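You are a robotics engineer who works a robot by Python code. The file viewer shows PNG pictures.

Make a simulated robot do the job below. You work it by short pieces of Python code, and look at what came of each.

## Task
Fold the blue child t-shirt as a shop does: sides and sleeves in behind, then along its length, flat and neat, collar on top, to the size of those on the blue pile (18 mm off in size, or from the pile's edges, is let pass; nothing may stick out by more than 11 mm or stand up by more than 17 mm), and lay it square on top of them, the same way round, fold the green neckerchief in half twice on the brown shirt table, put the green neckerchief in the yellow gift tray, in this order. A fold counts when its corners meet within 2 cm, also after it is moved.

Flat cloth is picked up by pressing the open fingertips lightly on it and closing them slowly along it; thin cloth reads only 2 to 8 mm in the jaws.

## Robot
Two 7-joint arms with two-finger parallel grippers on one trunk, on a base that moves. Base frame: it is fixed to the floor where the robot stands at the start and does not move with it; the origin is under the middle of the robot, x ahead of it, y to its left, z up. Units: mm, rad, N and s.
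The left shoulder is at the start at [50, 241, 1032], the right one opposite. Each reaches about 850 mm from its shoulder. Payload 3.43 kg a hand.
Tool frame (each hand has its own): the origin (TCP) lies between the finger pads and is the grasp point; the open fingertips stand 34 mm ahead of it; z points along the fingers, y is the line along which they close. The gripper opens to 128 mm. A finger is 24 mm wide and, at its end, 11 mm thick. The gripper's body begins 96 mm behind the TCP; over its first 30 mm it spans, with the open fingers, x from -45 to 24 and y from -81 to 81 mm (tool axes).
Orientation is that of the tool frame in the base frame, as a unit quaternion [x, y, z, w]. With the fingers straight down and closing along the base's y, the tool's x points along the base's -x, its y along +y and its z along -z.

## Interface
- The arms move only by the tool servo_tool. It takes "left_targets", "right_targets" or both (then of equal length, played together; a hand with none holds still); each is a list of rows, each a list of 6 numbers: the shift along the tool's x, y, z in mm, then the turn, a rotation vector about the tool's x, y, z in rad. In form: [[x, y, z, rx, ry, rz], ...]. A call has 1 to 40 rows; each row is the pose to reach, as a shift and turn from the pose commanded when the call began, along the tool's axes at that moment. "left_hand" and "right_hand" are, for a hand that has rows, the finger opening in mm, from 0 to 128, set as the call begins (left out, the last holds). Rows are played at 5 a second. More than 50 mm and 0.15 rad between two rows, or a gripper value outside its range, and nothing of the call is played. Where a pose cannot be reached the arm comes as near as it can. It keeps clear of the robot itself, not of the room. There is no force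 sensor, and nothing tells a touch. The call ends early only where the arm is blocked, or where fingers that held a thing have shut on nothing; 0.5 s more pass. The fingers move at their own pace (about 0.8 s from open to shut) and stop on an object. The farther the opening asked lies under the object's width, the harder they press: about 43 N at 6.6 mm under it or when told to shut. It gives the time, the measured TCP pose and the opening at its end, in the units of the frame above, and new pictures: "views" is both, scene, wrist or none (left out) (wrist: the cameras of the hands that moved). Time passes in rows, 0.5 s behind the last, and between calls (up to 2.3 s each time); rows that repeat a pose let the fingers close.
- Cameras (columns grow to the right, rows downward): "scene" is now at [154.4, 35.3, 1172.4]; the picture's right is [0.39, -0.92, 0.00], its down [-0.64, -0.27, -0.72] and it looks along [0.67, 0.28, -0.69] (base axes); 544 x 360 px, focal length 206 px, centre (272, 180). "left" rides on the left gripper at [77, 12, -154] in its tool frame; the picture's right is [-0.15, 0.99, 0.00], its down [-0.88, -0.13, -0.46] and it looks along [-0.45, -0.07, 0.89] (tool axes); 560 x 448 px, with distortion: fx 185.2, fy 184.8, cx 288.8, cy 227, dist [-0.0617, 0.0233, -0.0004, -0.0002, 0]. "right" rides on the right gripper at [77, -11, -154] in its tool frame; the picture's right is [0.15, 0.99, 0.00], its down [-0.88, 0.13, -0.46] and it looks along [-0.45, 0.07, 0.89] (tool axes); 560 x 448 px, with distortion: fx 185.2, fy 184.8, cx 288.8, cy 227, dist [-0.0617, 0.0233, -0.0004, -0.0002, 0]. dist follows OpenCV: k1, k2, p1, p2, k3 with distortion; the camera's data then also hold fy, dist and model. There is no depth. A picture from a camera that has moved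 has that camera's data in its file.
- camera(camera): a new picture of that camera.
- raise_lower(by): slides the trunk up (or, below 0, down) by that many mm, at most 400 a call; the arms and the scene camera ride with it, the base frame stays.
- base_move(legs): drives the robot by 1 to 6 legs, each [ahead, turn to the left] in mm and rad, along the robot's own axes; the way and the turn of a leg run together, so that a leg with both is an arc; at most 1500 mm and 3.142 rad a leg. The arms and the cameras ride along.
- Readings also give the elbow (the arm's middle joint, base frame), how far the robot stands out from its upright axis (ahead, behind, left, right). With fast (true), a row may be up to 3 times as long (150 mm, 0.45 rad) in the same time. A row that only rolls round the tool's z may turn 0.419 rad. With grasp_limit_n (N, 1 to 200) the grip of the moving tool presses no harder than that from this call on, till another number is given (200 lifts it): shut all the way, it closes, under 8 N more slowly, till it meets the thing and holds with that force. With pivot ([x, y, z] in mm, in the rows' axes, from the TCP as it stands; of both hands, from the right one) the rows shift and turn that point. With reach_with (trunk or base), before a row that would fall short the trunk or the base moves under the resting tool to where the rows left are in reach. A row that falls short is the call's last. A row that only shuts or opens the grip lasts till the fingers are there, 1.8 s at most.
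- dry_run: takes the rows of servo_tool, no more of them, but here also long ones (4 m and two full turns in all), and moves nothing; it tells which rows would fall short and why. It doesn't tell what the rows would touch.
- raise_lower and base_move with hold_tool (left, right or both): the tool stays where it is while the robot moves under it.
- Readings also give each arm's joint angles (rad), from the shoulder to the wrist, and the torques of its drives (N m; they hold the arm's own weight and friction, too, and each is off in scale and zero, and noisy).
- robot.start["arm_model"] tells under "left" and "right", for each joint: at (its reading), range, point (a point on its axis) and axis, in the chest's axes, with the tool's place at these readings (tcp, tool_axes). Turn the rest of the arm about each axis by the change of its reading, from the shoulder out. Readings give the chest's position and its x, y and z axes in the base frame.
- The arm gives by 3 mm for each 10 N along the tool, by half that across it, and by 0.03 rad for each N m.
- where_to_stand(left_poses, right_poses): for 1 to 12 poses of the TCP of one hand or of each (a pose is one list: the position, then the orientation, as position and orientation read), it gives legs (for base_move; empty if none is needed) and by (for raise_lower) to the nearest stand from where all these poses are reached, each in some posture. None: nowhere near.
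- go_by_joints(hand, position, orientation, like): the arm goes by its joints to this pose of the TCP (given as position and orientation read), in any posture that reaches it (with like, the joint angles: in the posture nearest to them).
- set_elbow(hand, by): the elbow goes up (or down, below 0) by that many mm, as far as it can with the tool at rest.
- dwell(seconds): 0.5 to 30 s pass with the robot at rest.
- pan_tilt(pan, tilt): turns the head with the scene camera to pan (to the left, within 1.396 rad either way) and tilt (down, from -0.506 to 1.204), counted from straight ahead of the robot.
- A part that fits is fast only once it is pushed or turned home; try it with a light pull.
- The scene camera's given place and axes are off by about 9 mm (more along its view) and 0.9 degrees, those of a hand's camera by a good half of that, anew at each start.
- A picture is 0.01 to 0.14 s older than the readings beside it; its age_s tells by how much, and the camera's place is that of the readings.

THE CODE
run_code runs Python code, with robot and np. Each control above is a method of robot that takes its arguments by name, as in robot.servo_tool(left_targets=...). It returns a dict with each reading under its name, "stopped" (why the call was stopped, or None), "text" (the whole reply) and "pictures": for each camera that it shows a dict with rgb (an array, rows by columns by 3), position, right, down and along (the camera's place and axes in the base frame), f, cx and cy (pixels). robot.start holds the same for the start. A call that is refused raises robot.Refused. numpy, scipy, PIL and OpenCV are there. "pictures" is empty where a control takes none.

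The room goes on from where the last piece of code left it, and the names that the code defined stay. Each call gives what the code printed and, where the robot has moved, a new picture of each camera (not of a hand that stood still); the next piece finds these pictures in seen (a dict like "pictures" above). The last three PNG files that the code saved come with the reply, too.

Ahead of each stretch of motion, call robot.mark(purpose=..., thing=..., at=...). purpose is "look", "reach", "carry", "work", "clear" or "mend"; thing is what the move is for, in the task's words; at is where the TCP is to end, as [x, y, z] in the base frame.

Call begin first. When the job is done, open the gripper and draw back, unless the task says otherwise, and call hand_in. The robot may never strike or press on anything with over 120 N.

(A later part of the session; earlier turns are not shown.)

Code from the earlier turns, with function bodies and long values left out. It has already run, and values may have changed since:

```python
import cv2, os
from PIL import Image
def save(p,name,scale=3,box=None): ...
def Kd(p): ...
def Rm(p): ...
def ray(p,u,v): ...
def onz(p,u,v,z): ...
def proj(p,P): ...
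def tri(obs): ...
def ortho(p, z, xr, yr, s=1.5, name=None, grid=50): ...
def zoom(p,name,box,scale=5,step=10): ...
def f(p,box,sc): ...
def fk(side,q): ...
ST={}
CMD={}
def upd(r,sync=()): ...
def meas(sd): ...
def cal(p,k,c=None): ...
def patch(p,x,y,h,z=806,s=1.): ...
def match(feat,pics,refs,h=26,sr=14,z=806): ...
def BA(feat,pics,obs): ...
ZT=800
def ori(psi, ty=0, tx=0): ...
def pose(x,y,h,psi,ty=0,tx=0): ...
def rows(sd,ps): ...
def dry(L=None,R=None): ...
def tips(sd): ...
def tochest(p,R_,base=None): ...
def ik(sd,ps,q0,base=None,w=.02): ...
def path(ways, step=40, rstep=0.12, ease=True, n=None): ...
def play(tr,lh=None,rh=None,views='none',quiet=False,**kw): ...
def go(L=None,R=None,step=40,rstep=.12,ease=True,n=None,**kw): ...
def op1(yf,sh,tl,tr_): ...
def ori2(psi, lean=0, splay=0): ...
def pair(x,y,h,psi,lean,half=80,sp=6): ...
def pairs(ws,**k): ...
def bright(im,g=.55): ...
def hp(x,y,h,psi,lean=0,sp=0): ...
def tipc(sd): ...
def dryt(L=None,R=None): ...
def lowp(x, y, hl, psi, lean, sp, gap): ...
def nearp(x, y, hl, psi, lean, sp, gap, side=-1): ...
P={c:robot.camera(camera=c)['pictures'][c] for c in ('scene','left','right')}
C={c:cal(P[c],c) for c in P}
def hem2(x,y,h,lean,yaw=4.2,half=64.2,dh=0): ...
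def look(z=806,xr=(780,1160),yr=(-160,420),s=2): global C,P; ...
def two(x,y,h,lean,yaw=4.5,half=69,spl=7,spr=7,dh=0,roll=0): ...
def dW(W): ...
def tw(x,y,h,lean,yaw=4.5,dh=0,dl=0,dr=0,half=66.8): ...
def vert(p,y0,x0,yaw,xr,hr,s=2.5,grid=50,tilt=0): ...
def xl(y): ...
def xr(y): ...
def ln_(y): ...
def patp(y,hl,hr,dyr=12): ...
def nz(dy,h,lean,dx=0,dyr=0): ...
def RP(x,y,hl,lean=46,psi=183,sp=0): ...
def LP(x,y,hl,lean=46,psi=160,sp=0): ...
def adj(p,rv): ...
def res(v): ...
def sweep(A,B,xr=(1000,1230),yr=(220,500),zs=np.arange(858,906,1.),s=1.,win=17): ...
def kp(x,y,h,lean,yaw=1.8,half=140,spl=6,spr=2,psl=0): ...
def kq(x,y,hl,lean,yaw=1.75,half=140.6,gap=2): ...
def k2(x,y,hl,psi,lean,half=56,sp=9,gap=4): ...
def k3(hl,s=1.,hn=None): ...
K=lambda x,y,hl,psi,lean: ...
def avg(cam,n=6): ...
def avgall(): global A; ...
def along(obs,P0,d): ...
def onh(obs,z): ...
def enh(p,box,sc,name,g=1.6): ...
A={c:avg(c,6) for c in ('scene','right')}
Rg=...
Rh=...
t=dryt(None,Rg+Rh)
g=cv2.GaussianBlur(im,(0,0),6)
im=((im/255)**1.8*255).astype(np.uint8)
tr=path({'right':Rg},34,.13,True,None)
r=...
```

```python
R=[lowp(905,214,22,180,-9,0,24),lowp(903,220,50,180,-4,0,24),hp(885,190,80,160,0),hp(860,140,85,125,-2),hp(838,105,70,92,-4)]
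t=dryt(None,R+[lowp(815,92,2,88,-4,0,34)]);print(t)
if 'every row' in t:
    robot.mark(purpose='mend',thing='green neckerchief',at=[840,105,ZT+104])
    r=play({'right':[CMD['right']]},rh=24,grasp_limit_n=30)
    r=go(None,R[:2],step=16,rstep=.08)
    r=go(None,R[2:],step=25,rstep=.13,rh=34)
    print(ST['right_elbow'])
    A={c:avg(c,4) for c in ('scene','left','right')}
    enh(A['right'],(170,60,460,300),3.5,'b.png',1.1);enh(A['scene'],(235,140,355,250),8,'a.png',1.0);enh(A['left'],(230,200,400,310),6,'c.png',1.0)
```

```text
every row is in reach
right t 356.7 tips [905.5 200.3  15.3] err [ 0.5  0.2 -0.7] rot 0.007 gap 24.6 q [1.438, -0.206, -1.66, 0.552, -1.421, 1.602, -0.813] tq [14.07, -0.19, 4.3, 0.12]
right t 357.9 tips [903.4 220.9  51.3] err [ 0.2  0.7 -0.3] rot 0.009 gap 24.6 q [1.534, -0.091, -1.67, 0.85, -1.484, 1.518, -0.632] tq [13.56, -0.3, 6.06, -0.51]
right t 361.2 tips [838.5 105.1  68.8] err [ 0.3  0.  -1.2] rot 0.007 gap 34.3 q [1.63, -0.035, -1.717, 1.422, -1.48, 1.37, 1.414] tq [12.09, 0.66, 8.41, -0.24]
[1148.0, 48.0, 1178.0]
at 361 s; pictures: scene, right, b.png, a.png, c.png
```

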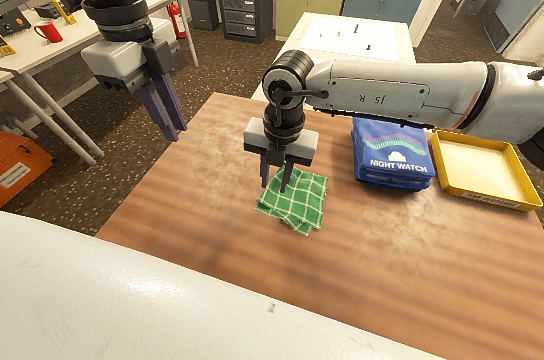

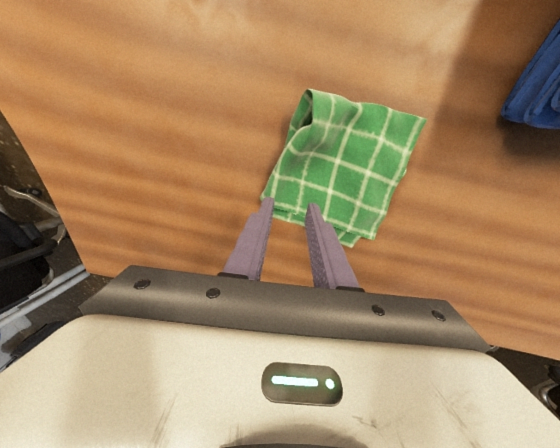

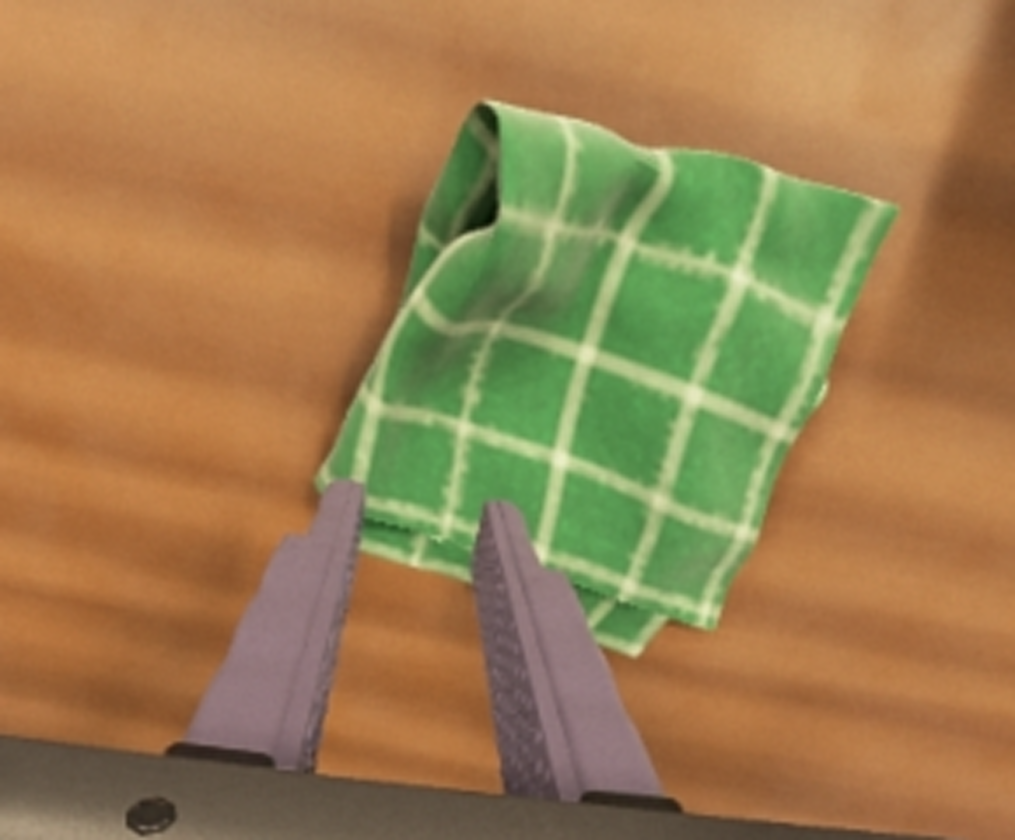

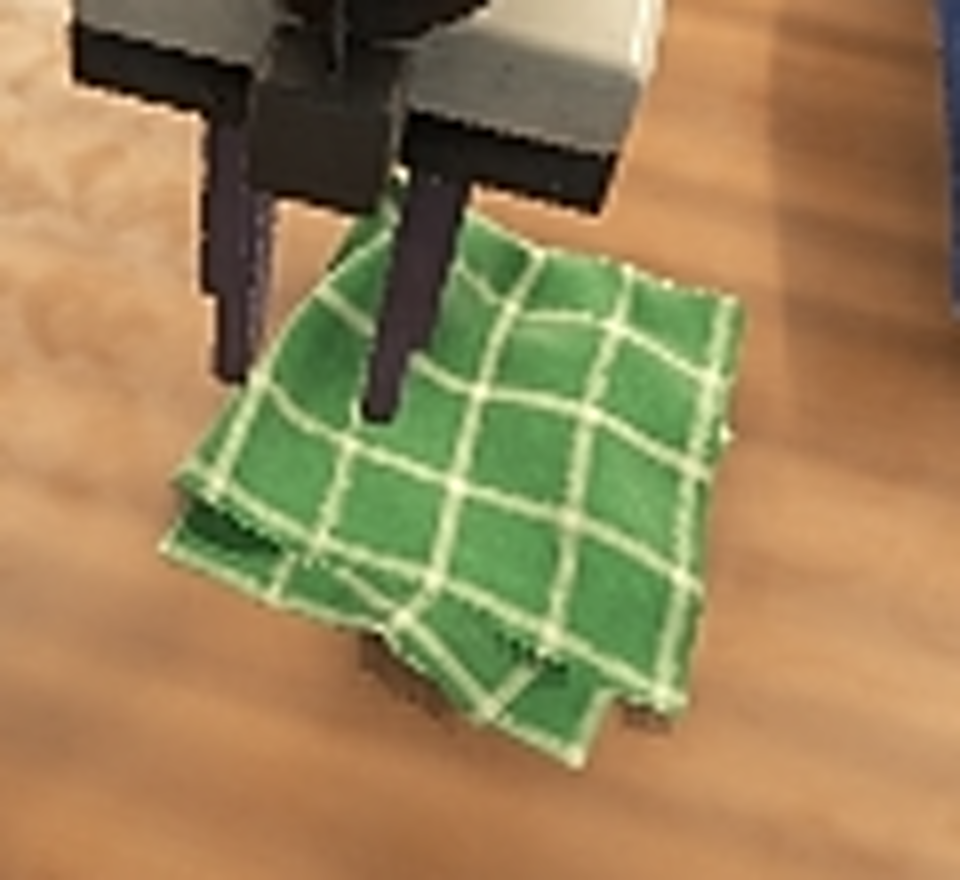

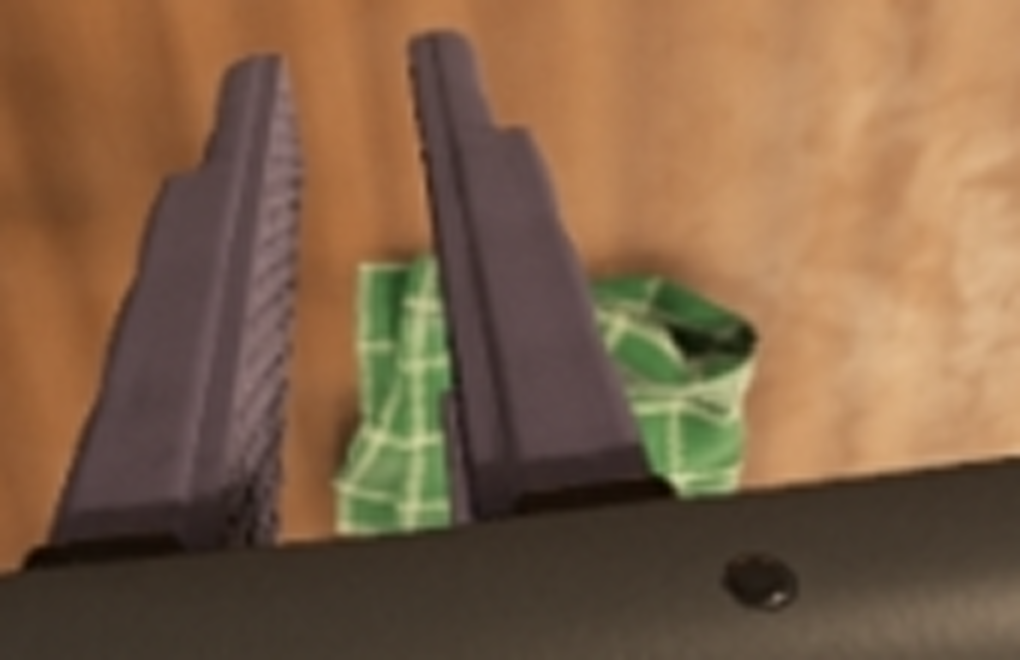

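```python
fs=f(A['scene'],(235,140),8);fr=f(A['right'],(170,60),3.5);fl=f(A['left'],(230,200),6)
pts={'r3 s1':[fs(260,388),fr(372,405)],'r2 s1':[fs(322,295),fr(418,303)],'loop tip':[fs(177,472),fr(317,482)],'r4 s1':[fs(215,490),fl(418,302)],'Mb':[fs(162,548),fl(360,265)],'r4 s2':[fs(323,540),fr(450,520)],'r3 s2':[fs(352,443),fr(463,428)],'C':[fr(487,102),fl(757,345)],'r3 s3':[fs(458,485),fr(561,461)]}
for k,v in pts.items():
    X,e=tri(v);print(k,X.round(0),np.abs(e).max())
ortho(A['scene'],808,(760,1020),(20,260),3.5,'a.png')
ortho(A['right'],808,(760,1020),(20,260),3.5,'b.png')
```

```text
r3 s1 [814. 127. 817.] 1.4
r2 s1 [824. 165. 826.] 1.5
loop tip [796.  92. 809.] 1.3
r4 s1 [812.  88. 810.] 0.2
Mb [799.  67. 798.] 0.6
r4 s2 [850.  84. 804.] 0.8
r3 s2 [848. 123. 804.] 1.4
C [833. 219. 837.] 0.6
r3 s3 [887. 117. 804.] 1.0
at 361 s; pictures: a.png, b.png
```

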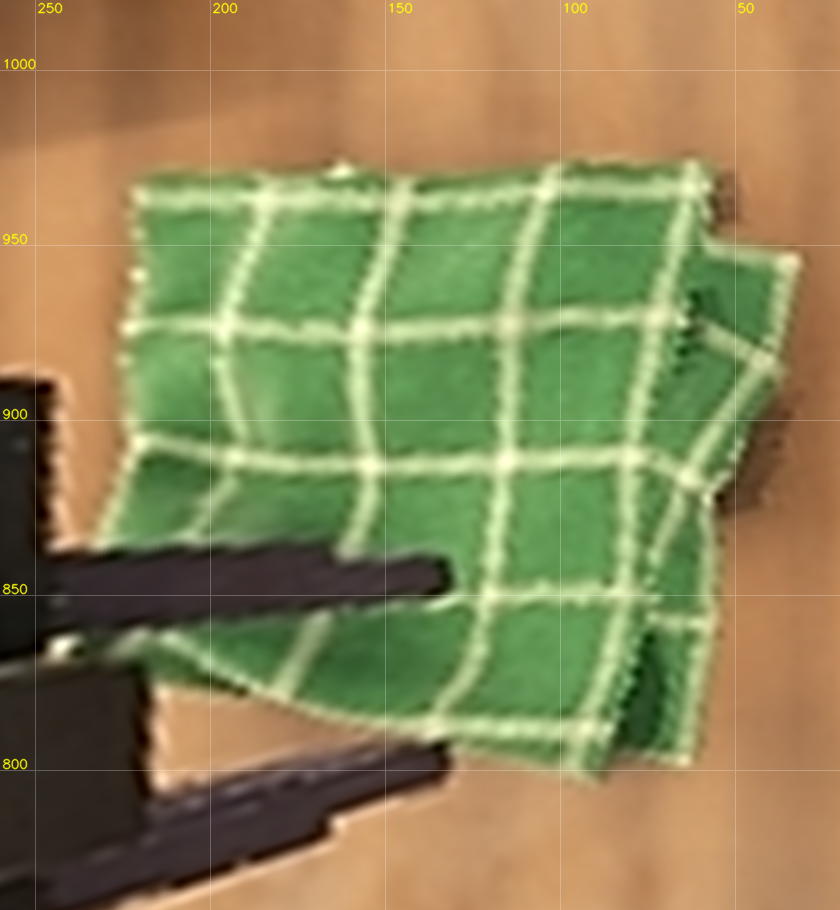

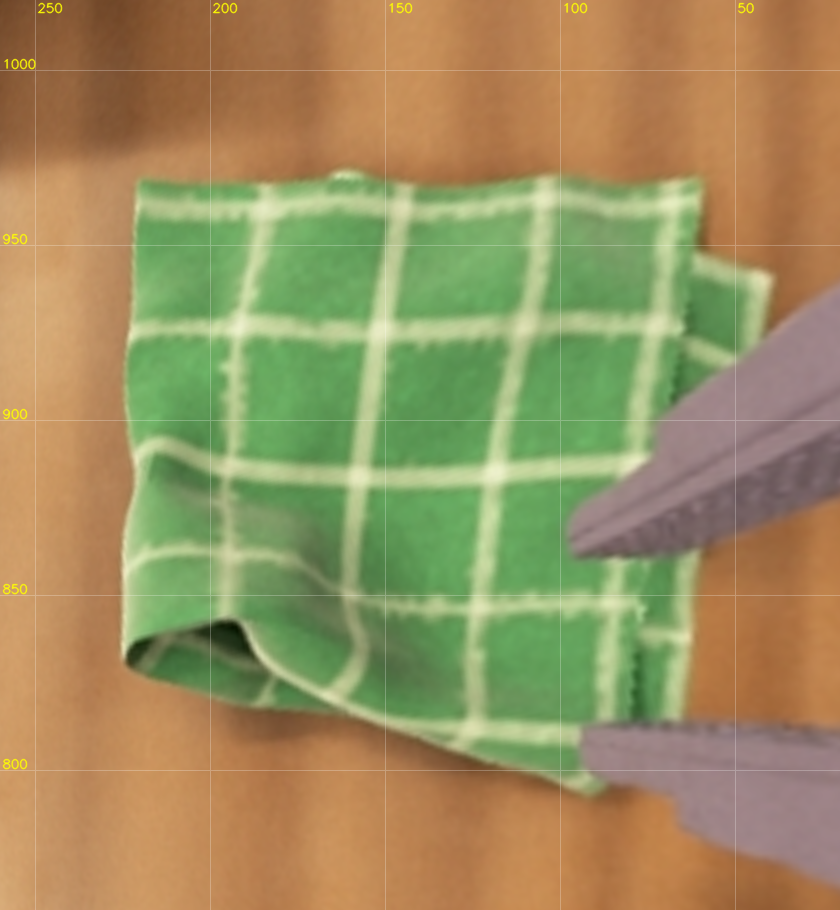

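```python
R=[lowp(820,95,35,88,-1,0,26),lowp(813.5,91,16,88,0,0,26),lowp(813.5,91,0.5,88,0,0,26)]
t=dryt(None,R);print(t)
if 'every row' in t:
    robot.mark(purpose='mend',thing='green neckerchief',at=[813,91,ZT+35])
    r=go(None,R,step=14,rstep=.08,rh=26)
    A={c:avg(c,3) for c in ('scene','left','right')}
    enh(A['right'],(220,130,380,260),6,'b.png',1.1);enh(A['scene'],(235,160,315,235),10,'a.png',1.0);enh(A['left'],(260,220,370,300),8,'c.png',1.0)
```

```text
every row is in reach
right t 363.0 tips [814.3  91.3   2.2] err [0.6 0.2 1.7] rot 0.008 gap 24.6 q [1.525, -0.195, -1.82, 1.267, -1.545, 1.333, 1.504] tq [9.92, -0.73, 5.61, -0.67]
at 363 s; pictures: scene, right, b.png, a.png, c.png
```

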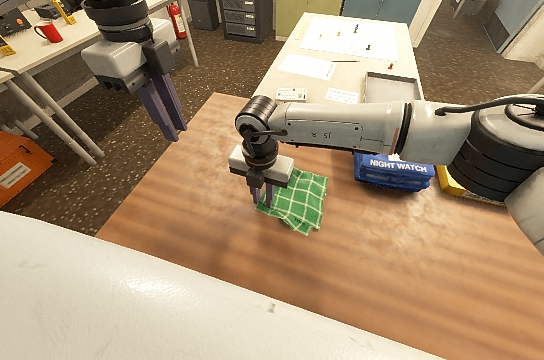

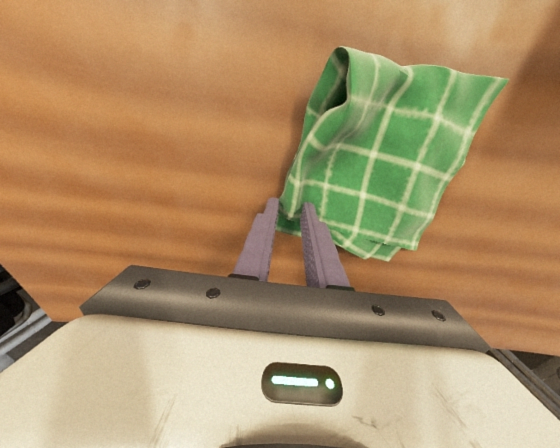

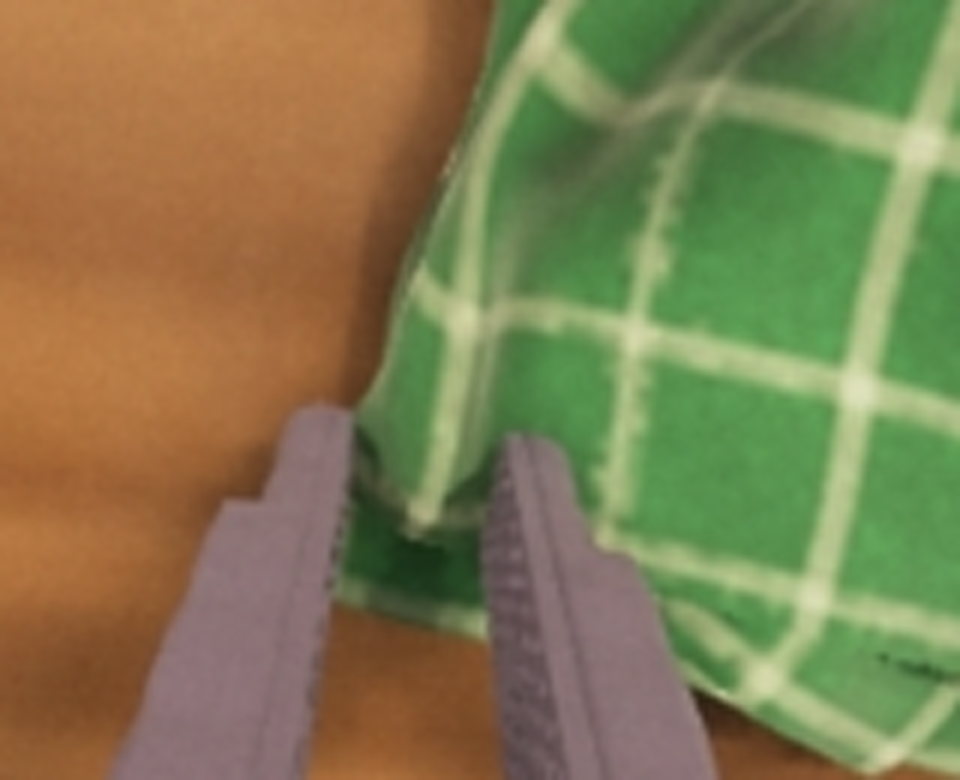

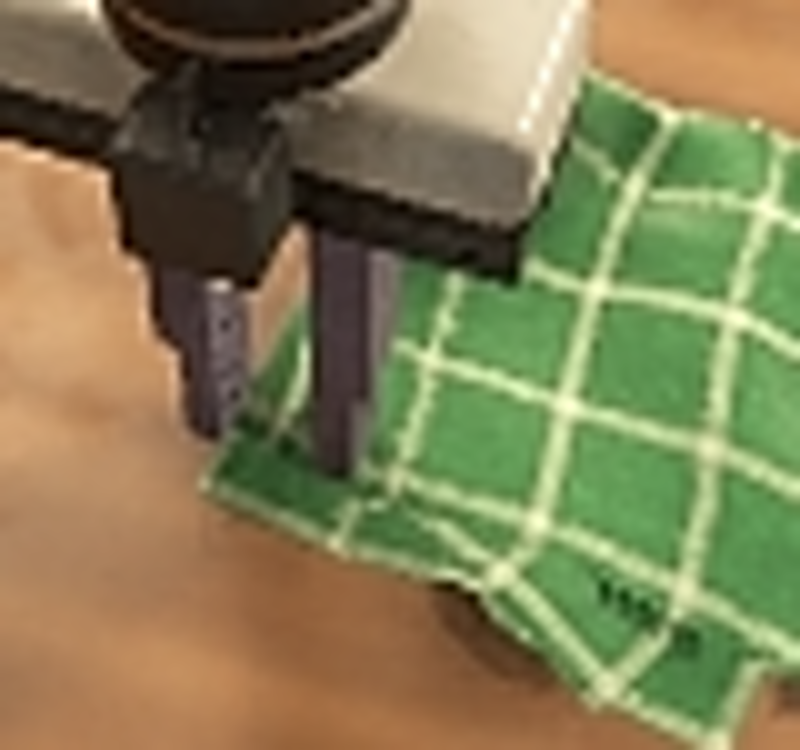

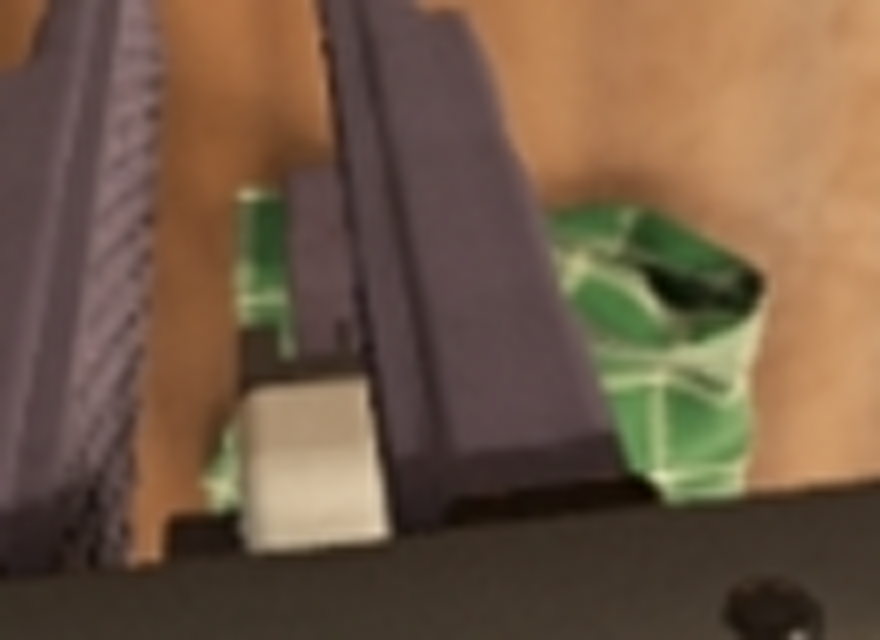

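```python
robot.mark(purpose='mend',thing='green neckerchief',at=[850,105,ZT+104])
r=play({'right':[lowp(813.5,91,1.0,88,0,0,4)]},rh=0,grasp_limit_n=7.5)
r=go(None,[hp(814,91,14,88),hp(825,95,45,92),hp(850,105,70,102)],step=14,rstep=.1,rh=0,grasp_limit_n=20)
A={c:avg(c,3) for c in ('scene','left','right')}
enh(A['right'],(170,60,460,300),3.5,'b.png',1.1);enh(A['scene'],(235,140,355,250),8,'a.png',1.0);enh(A['left'],(260,220,370,300),8,'c.png',1.0)
```

```text
right t 364.8 tips [813.1  91.7   2.3] err [-0.5  0.7  1.3] rot 0.009 gap 2.0 q [1.524, -0.199, -1.819, 1.26, -1.543, 1.335, 1.501] tq [9.66, 0.19, 5.57, -0.02]
right t 366.8 tips [850.3 104.8  69.7] err [ 0.2 -0.2 -0.3] rot 0.003 gap 2.0 q [1.642, -0.056, -1.726, 1.403, -1.475, 1.428, 1.236] tq [12.13, 0.57, 8.04, -0.67]
at 367 s; pictures: scene, right, b.png, a.png, c.png
```

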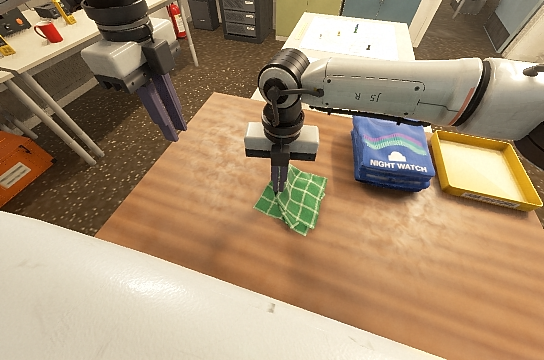

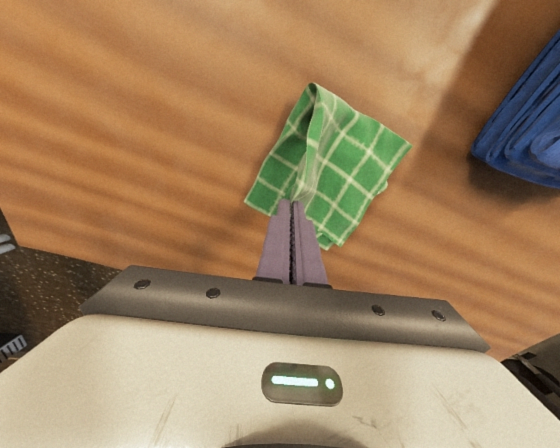

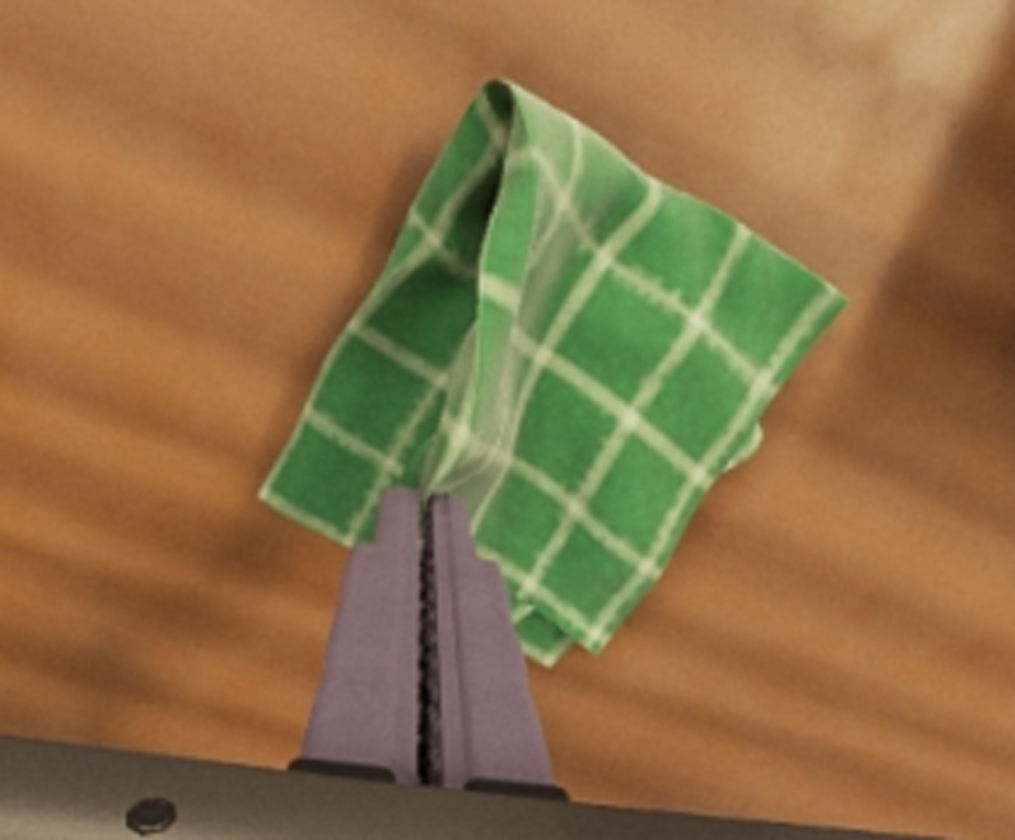

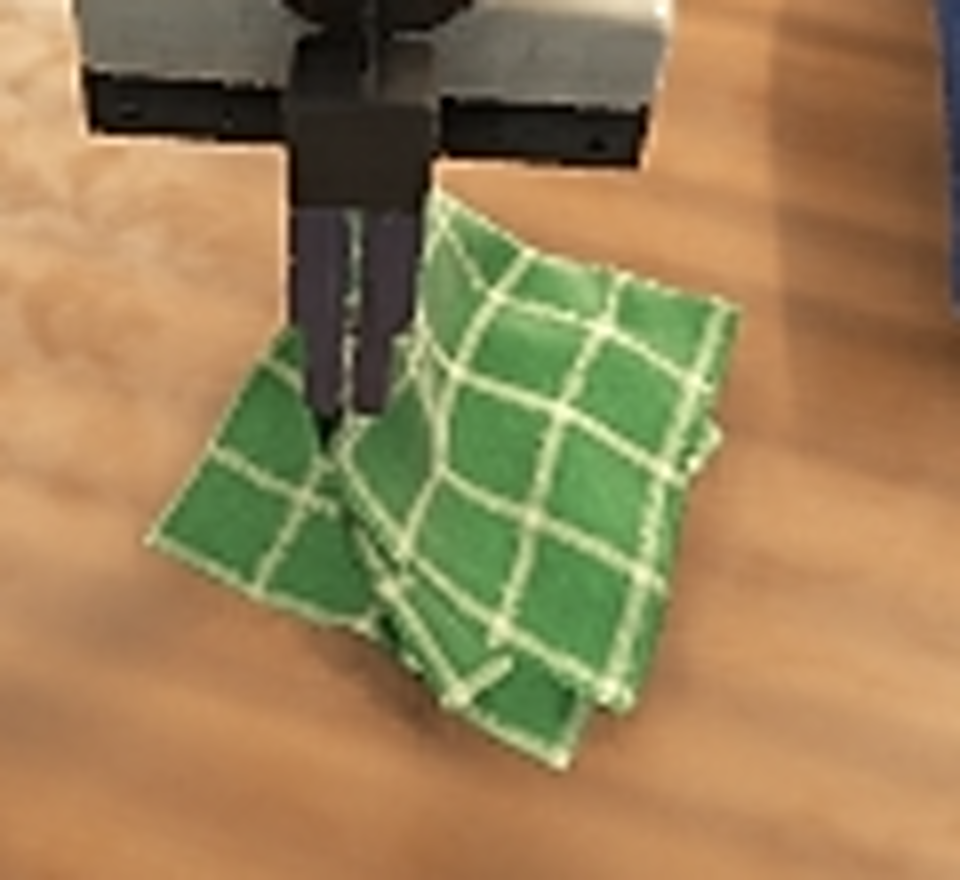

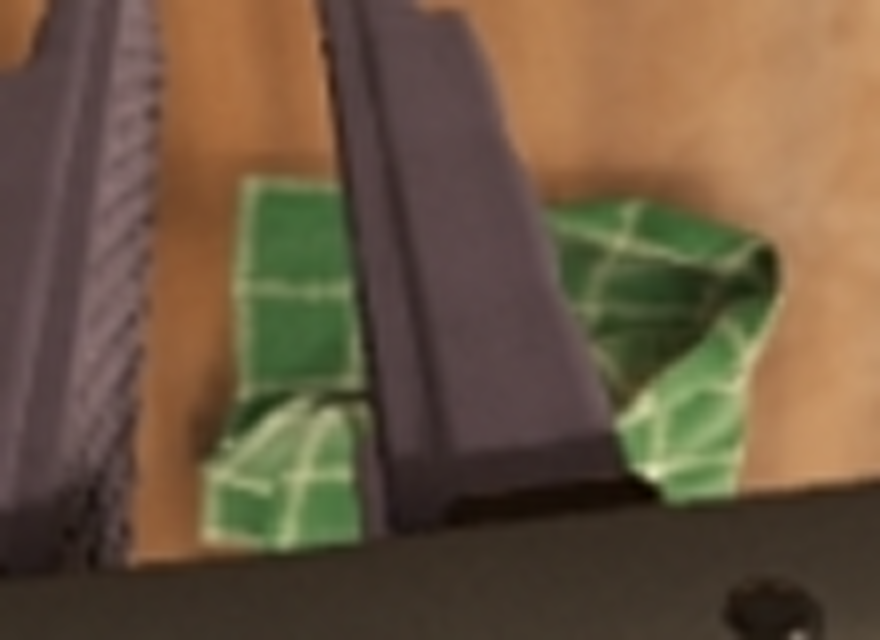

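```python
R=[hp(895,125,100,120),hp(945,150,110,143),hp(972,162,102,155),hp(974,163,100,156)]
L=[hp(660,84,175,200),hp(705,82,130,230),hp(760,80,80,258),hp(790,80,45,266)]
t=dryt(L+[lowp(800,80,0,266,0,0,30)],R+[R[-1]]);print(t)
if 'every row' in t:
    robot.mark(purpose='mend',thing='green neckerchief',at=[790,80,ZT+79])
    r=go(L,R,step=22,rstep=.12,lh=30)
    print(ST['left_elbow'],ST['right_elbow'])
    A={c:avg(c,3) for c in ('scene','left','right')}
    enh(A['right'],(120,30,460,300),3,'b.png',1.1);enh(A['scene'],(215,120,365,260),6,'a.png',1.0);enh(A['left'],(150,100,400,300),4,'c.png',1.0)
```

```text
every row is in reach
left t 370.4 tips [790.   79.6  44.3] err [-0.1 -0.3 -0.7] rot 0.005 gap 30.0 q [1.452, 0.73, -1.588, 2.033, 1.45, -1.522, 1.241] tq [15.61, -0.35, 4.45, 0.44]
right t 370.4 tips [974.3 162.9  99.6] err [ 0.2 -0.3 -0.4] rot 0.008 gap 2.0 q [1.67, 0.288, -1.672, 1.522, -1.477, 1.503, 0.075] tq [12.6, 0.34, 8.27, -0.68]
[505.0, -16.0, 1131.0] [1248.0, 41.0, 1188.0]
at 370 s; pictures: scene, right, left, b.png, a.png, c.png
```

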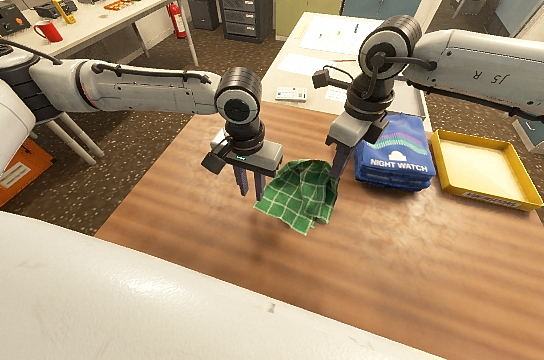

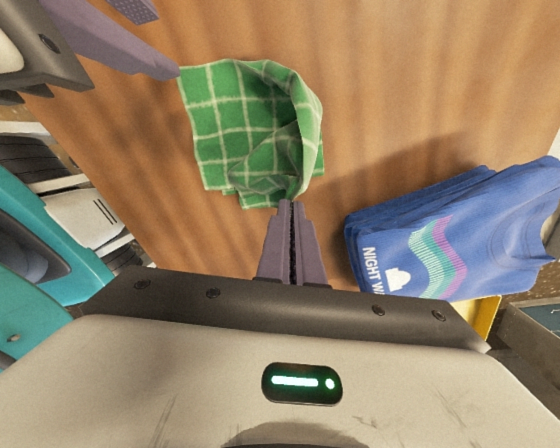

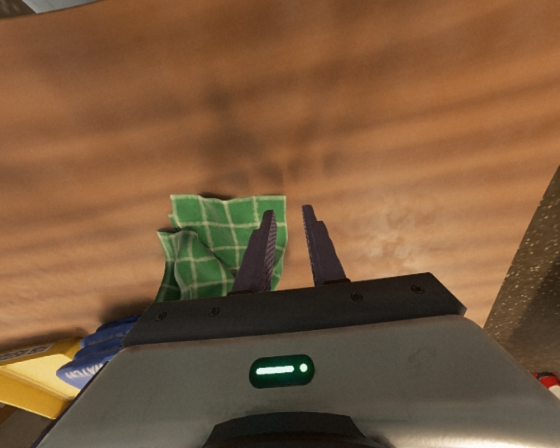

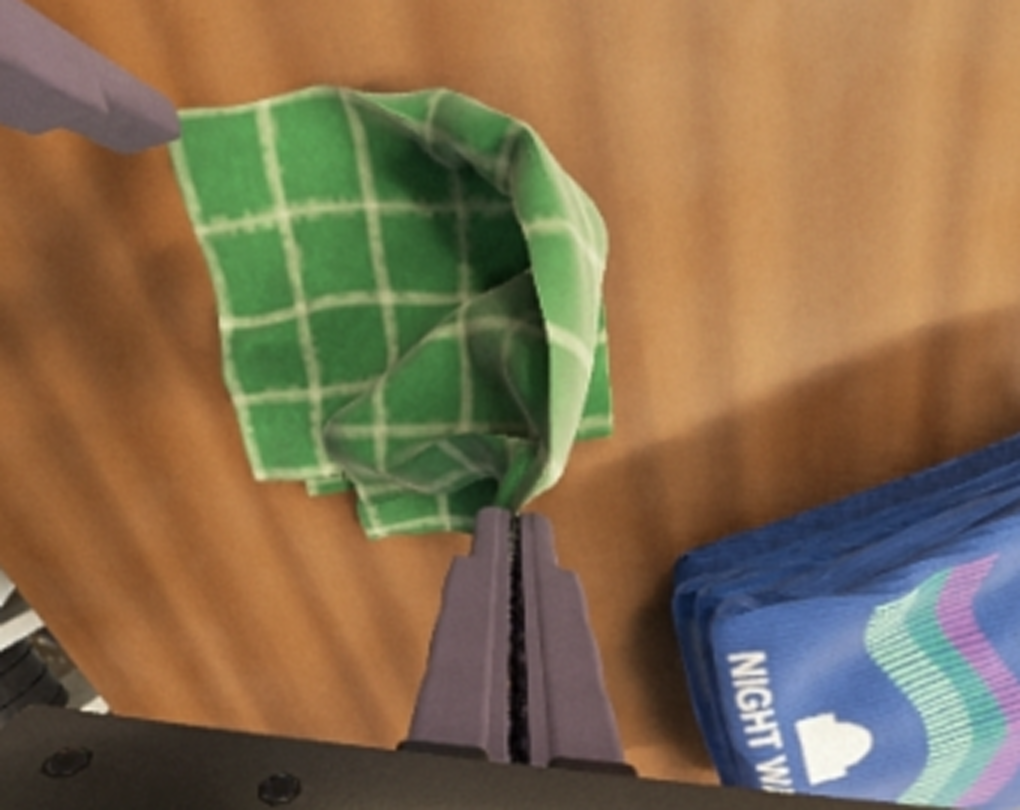

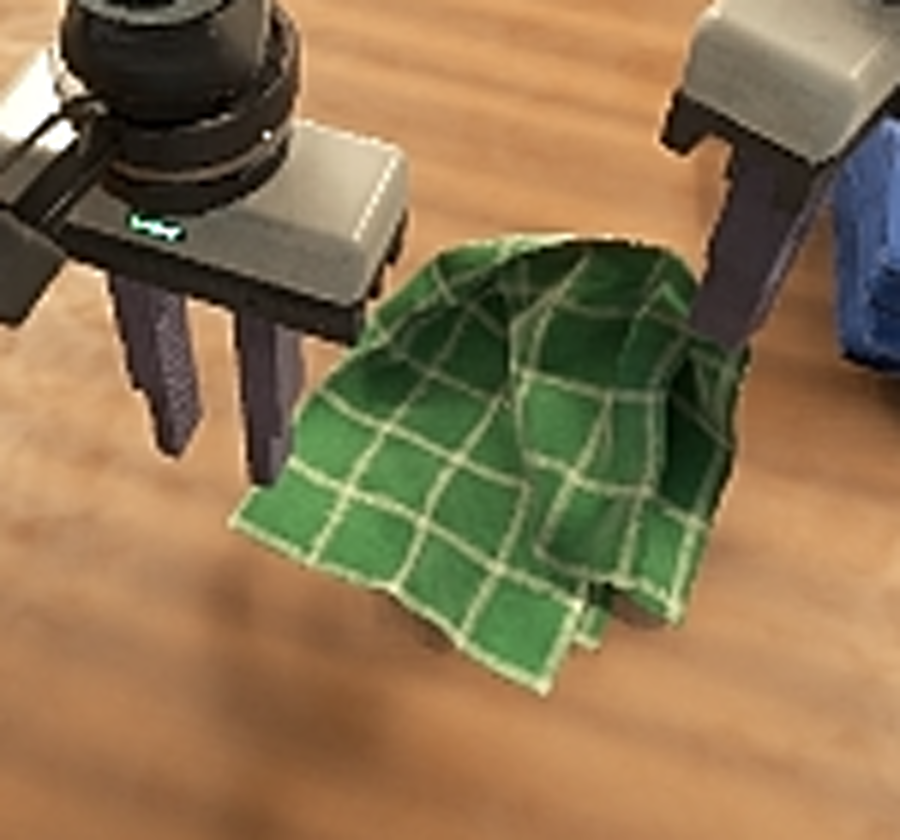

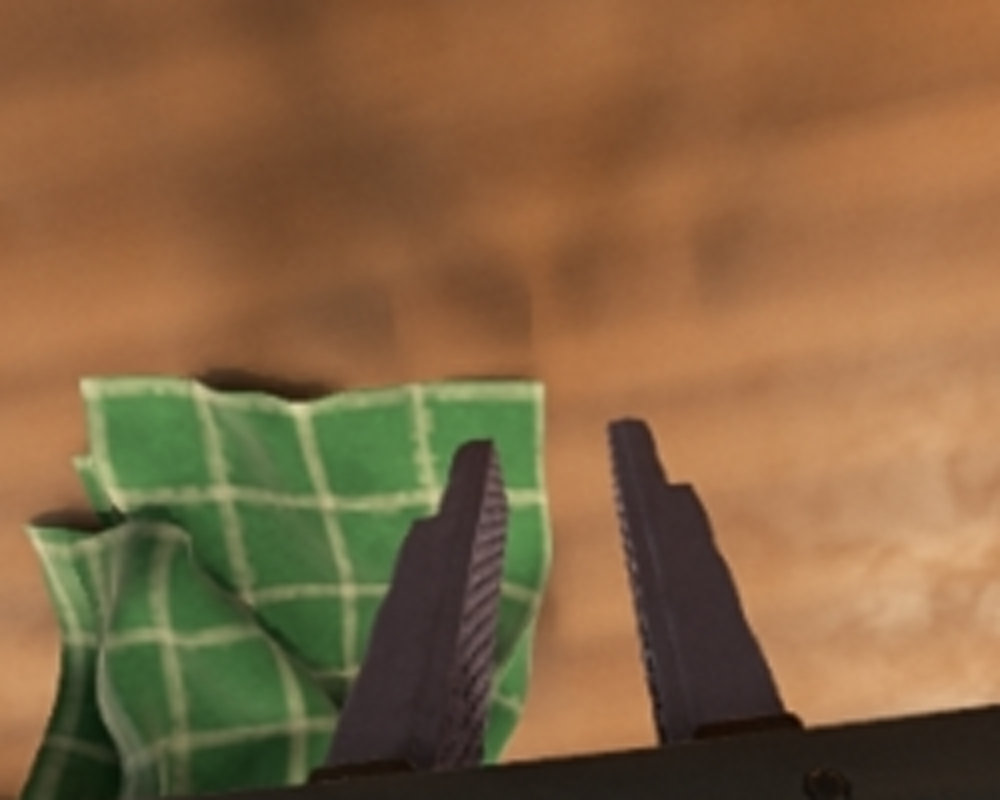

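```python
fs=f(A['scene'],(215,120),6);fr=f(A['right'],(120,30),3);fl=f(A['left'],(150,100),4)
pts={'Mb':[fs(229,524),fl(544,382)],'r3 s1':[fs(288,460),fl(548,498),fr(262,101)],'r2 s1':[fs(322,392),fl(543,597),fr(343,90)],'r4 s2':[fs(316,560),fl(417,392),fr(205,228)],'r3 s2':[fs(352,488),fl(428,500),fr(284,210)]}
for k,v in pts.items():
    X,e=tri(v);print(k,X.round(1),np.abs(e).max())
print(onz(*fl(544,382),803),onz(*fl(548,498),803))
```

```text
Mb [791.8  72.6 789.8] 0.5
r3 s1 [802.7 108.4 799.9] 3.2
r2 s1 [810.6 142.1 809.9] 2.2
r4 s2 [833.9  63.2 799.5] 1.3
r3 s2 [839.4 100.2 803.7] 1.3
[790.3834  68.1315 803.    ] [798.1674 108.9591 803.    ]
at 370 s; pictures: none, as the robot has not moved
```

```python
n_=np.array([np.cos(np.radians(-11)),np.sin(np.radians(-11))]);e0=np.array([793.6,81.])
def LP(d,hl,g):
    p=e0+d*n_;return lowp(p[0],p[1],hl,259,-1.5,0,g)
robot.mark(purpose='mend',thing='green neckerchief',at=[809,78,ZT+34])
r=go([LP(5,16,24),LP(5,-0.7,24)],None,step=14,rstep=.08,lh=24)
r=play({'left':[LP(5+11*k/7,-0.6,24-22*k/7) for k in range(1,8)]+[LP(16,-0.6,2)]},lh=0,grasp_limit_n=7.5)
A={c:avg(c,3) for c in ('scene','left','right')}
enh(A['right'],(140,30,340,220),5,'b.png',1.1);enh(A['scene'],(235,140,355,250),8,'a.png',1.0);enh(A['left'],(130,130,360,300),4,'c.png',1.0)
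```

```text
left t 371.6 tips [798.6  79.7   1.2] err [ 0.2 -0.3  1.3] rot 0.005 gap 23.8 q [1.367, 0.707, -1.632, 1.991, 1.363, -1.44, 1.114] tq [14.0, -0.03, 3.58, 0.27]
left t 373.5 tips [809.4  78.6   1.5] err [0.3 0.6 1.8] rot 0.007 gap 0.0 q [1.365, 0.674, -1.628, 1.986, 1.354, -1.449, 1.143] tq [13.82, -0.74, 3.26, 0.35]
at 374 s; pictures: scene, left, b.png, a.png, c.png
```

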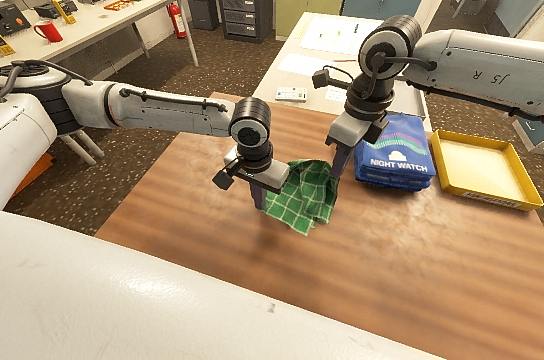

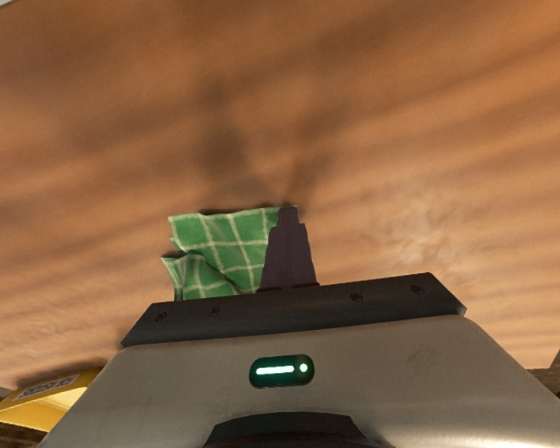

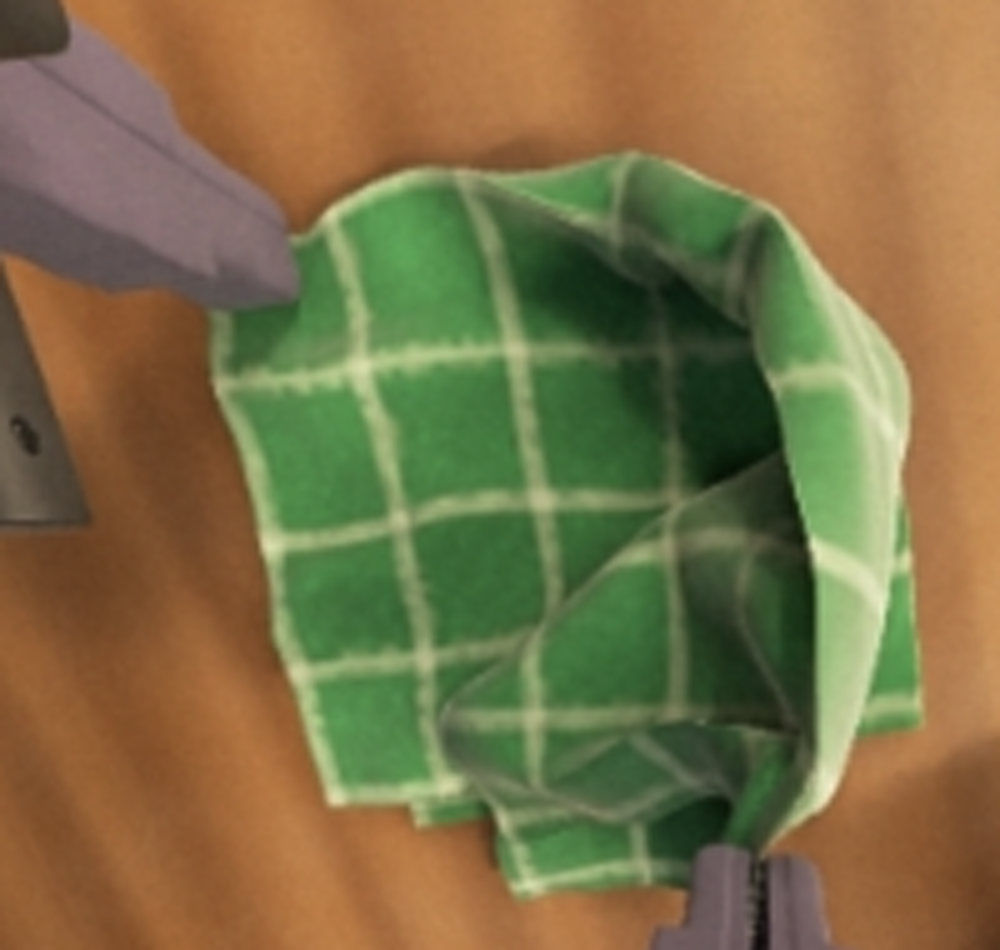

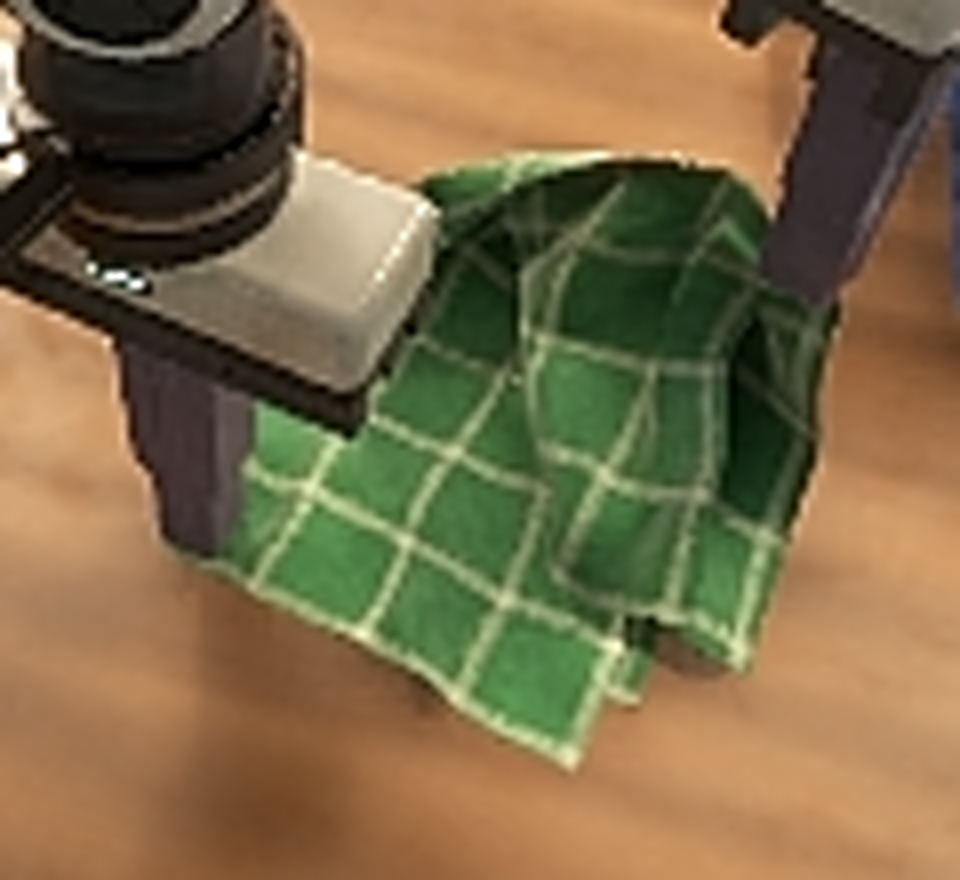

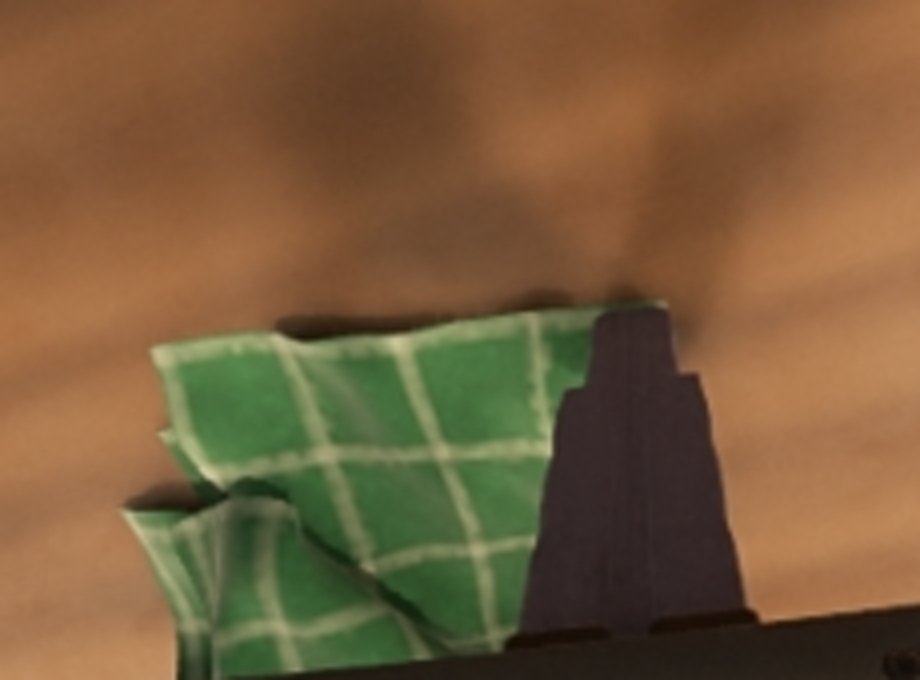

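```python
fl=f(A['left'],(130,130),4)
print('corner',onz(*fl(667,300),802))
robot.mark(purpose='mend',thing='green neckerchief',at=[803,90,ZT+60])
r=go([LP(15,14,2)],None,step=10,grasp_limit_n=30)
r=go([hp(803,84,26,230),hp(801,90,28,170)],None,step=14,rstep=.2,lh=33)
A={c:avg(c,3) for c in ('scene','left','right')}
ortho(A['left'],802,(740,900),(20,180),5,'a.png',grid=20)
ortho(A['right'],802,(740,900),(20,180),5,'b.png',grid=20)
```

```text
corner [796.1866  68.8689 802.    ]
left t 374.6 tips [808.2  78.2  14.3] err [ 0. -0. -0.] rot 0.006 gap 0.0 q [1.398, 0.681, -1.63, 1.998, 1.386, -1.456, 1.145] tq [15.54, -0.85, 4.16, 0.15]
Traceback (most recent call last):
  File "code190", line 5, in <module>
    r=go([hp(803,84,26,230),hp(801,90,28,170)],None,step=14,rstep=.2,lh=33)
  File "code17", line 42, in go
    return play(path(w,step,rstep,ease,n),**kw)
  File "code17", line 29, in play
    r=robot.servo_tool(views=views if a+40>=N else 'none',**k);upd(r)
Refused: row 2 steps farther than a row can; nothing moved
at 375 s; pictures: scene, left
```

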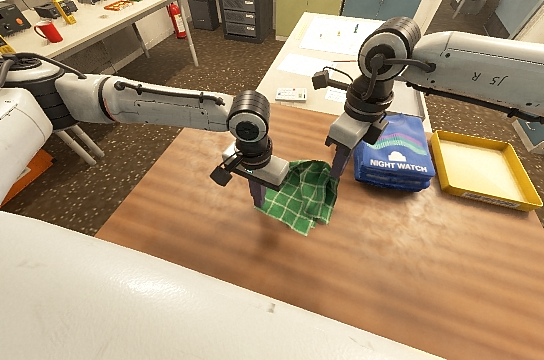

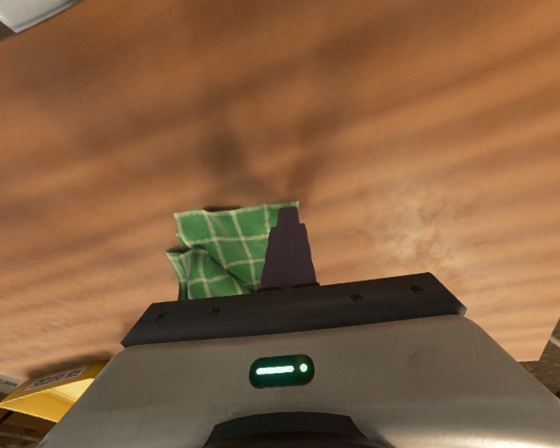

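```python
r=go([hp(805,84,26,230),hp(803,90,28,170)],None,step=14,rstep=.13,lh=33)
A={c:avg(c,3) for c in ('scene','left','right')}
ortho(A['left'],802,(740,900),(20,180),5,'a.png',grid=20)
ortho(A['right'],802,(740,900),(20,180),5,'b.png',grid=20)
```

```text
left t 377.6 tips [802.8  90.6  28. ] err [-0.1  0.7  0. ] rot 0.006 gap 33.1 q [1.473, 0.665, -1.669, 1.96, 1.445, -1.459, -0.433] tq [15.8, -0.98, 4.24, 0.1]
at 378 s; pictures: scene, left, a.png, b.png
```

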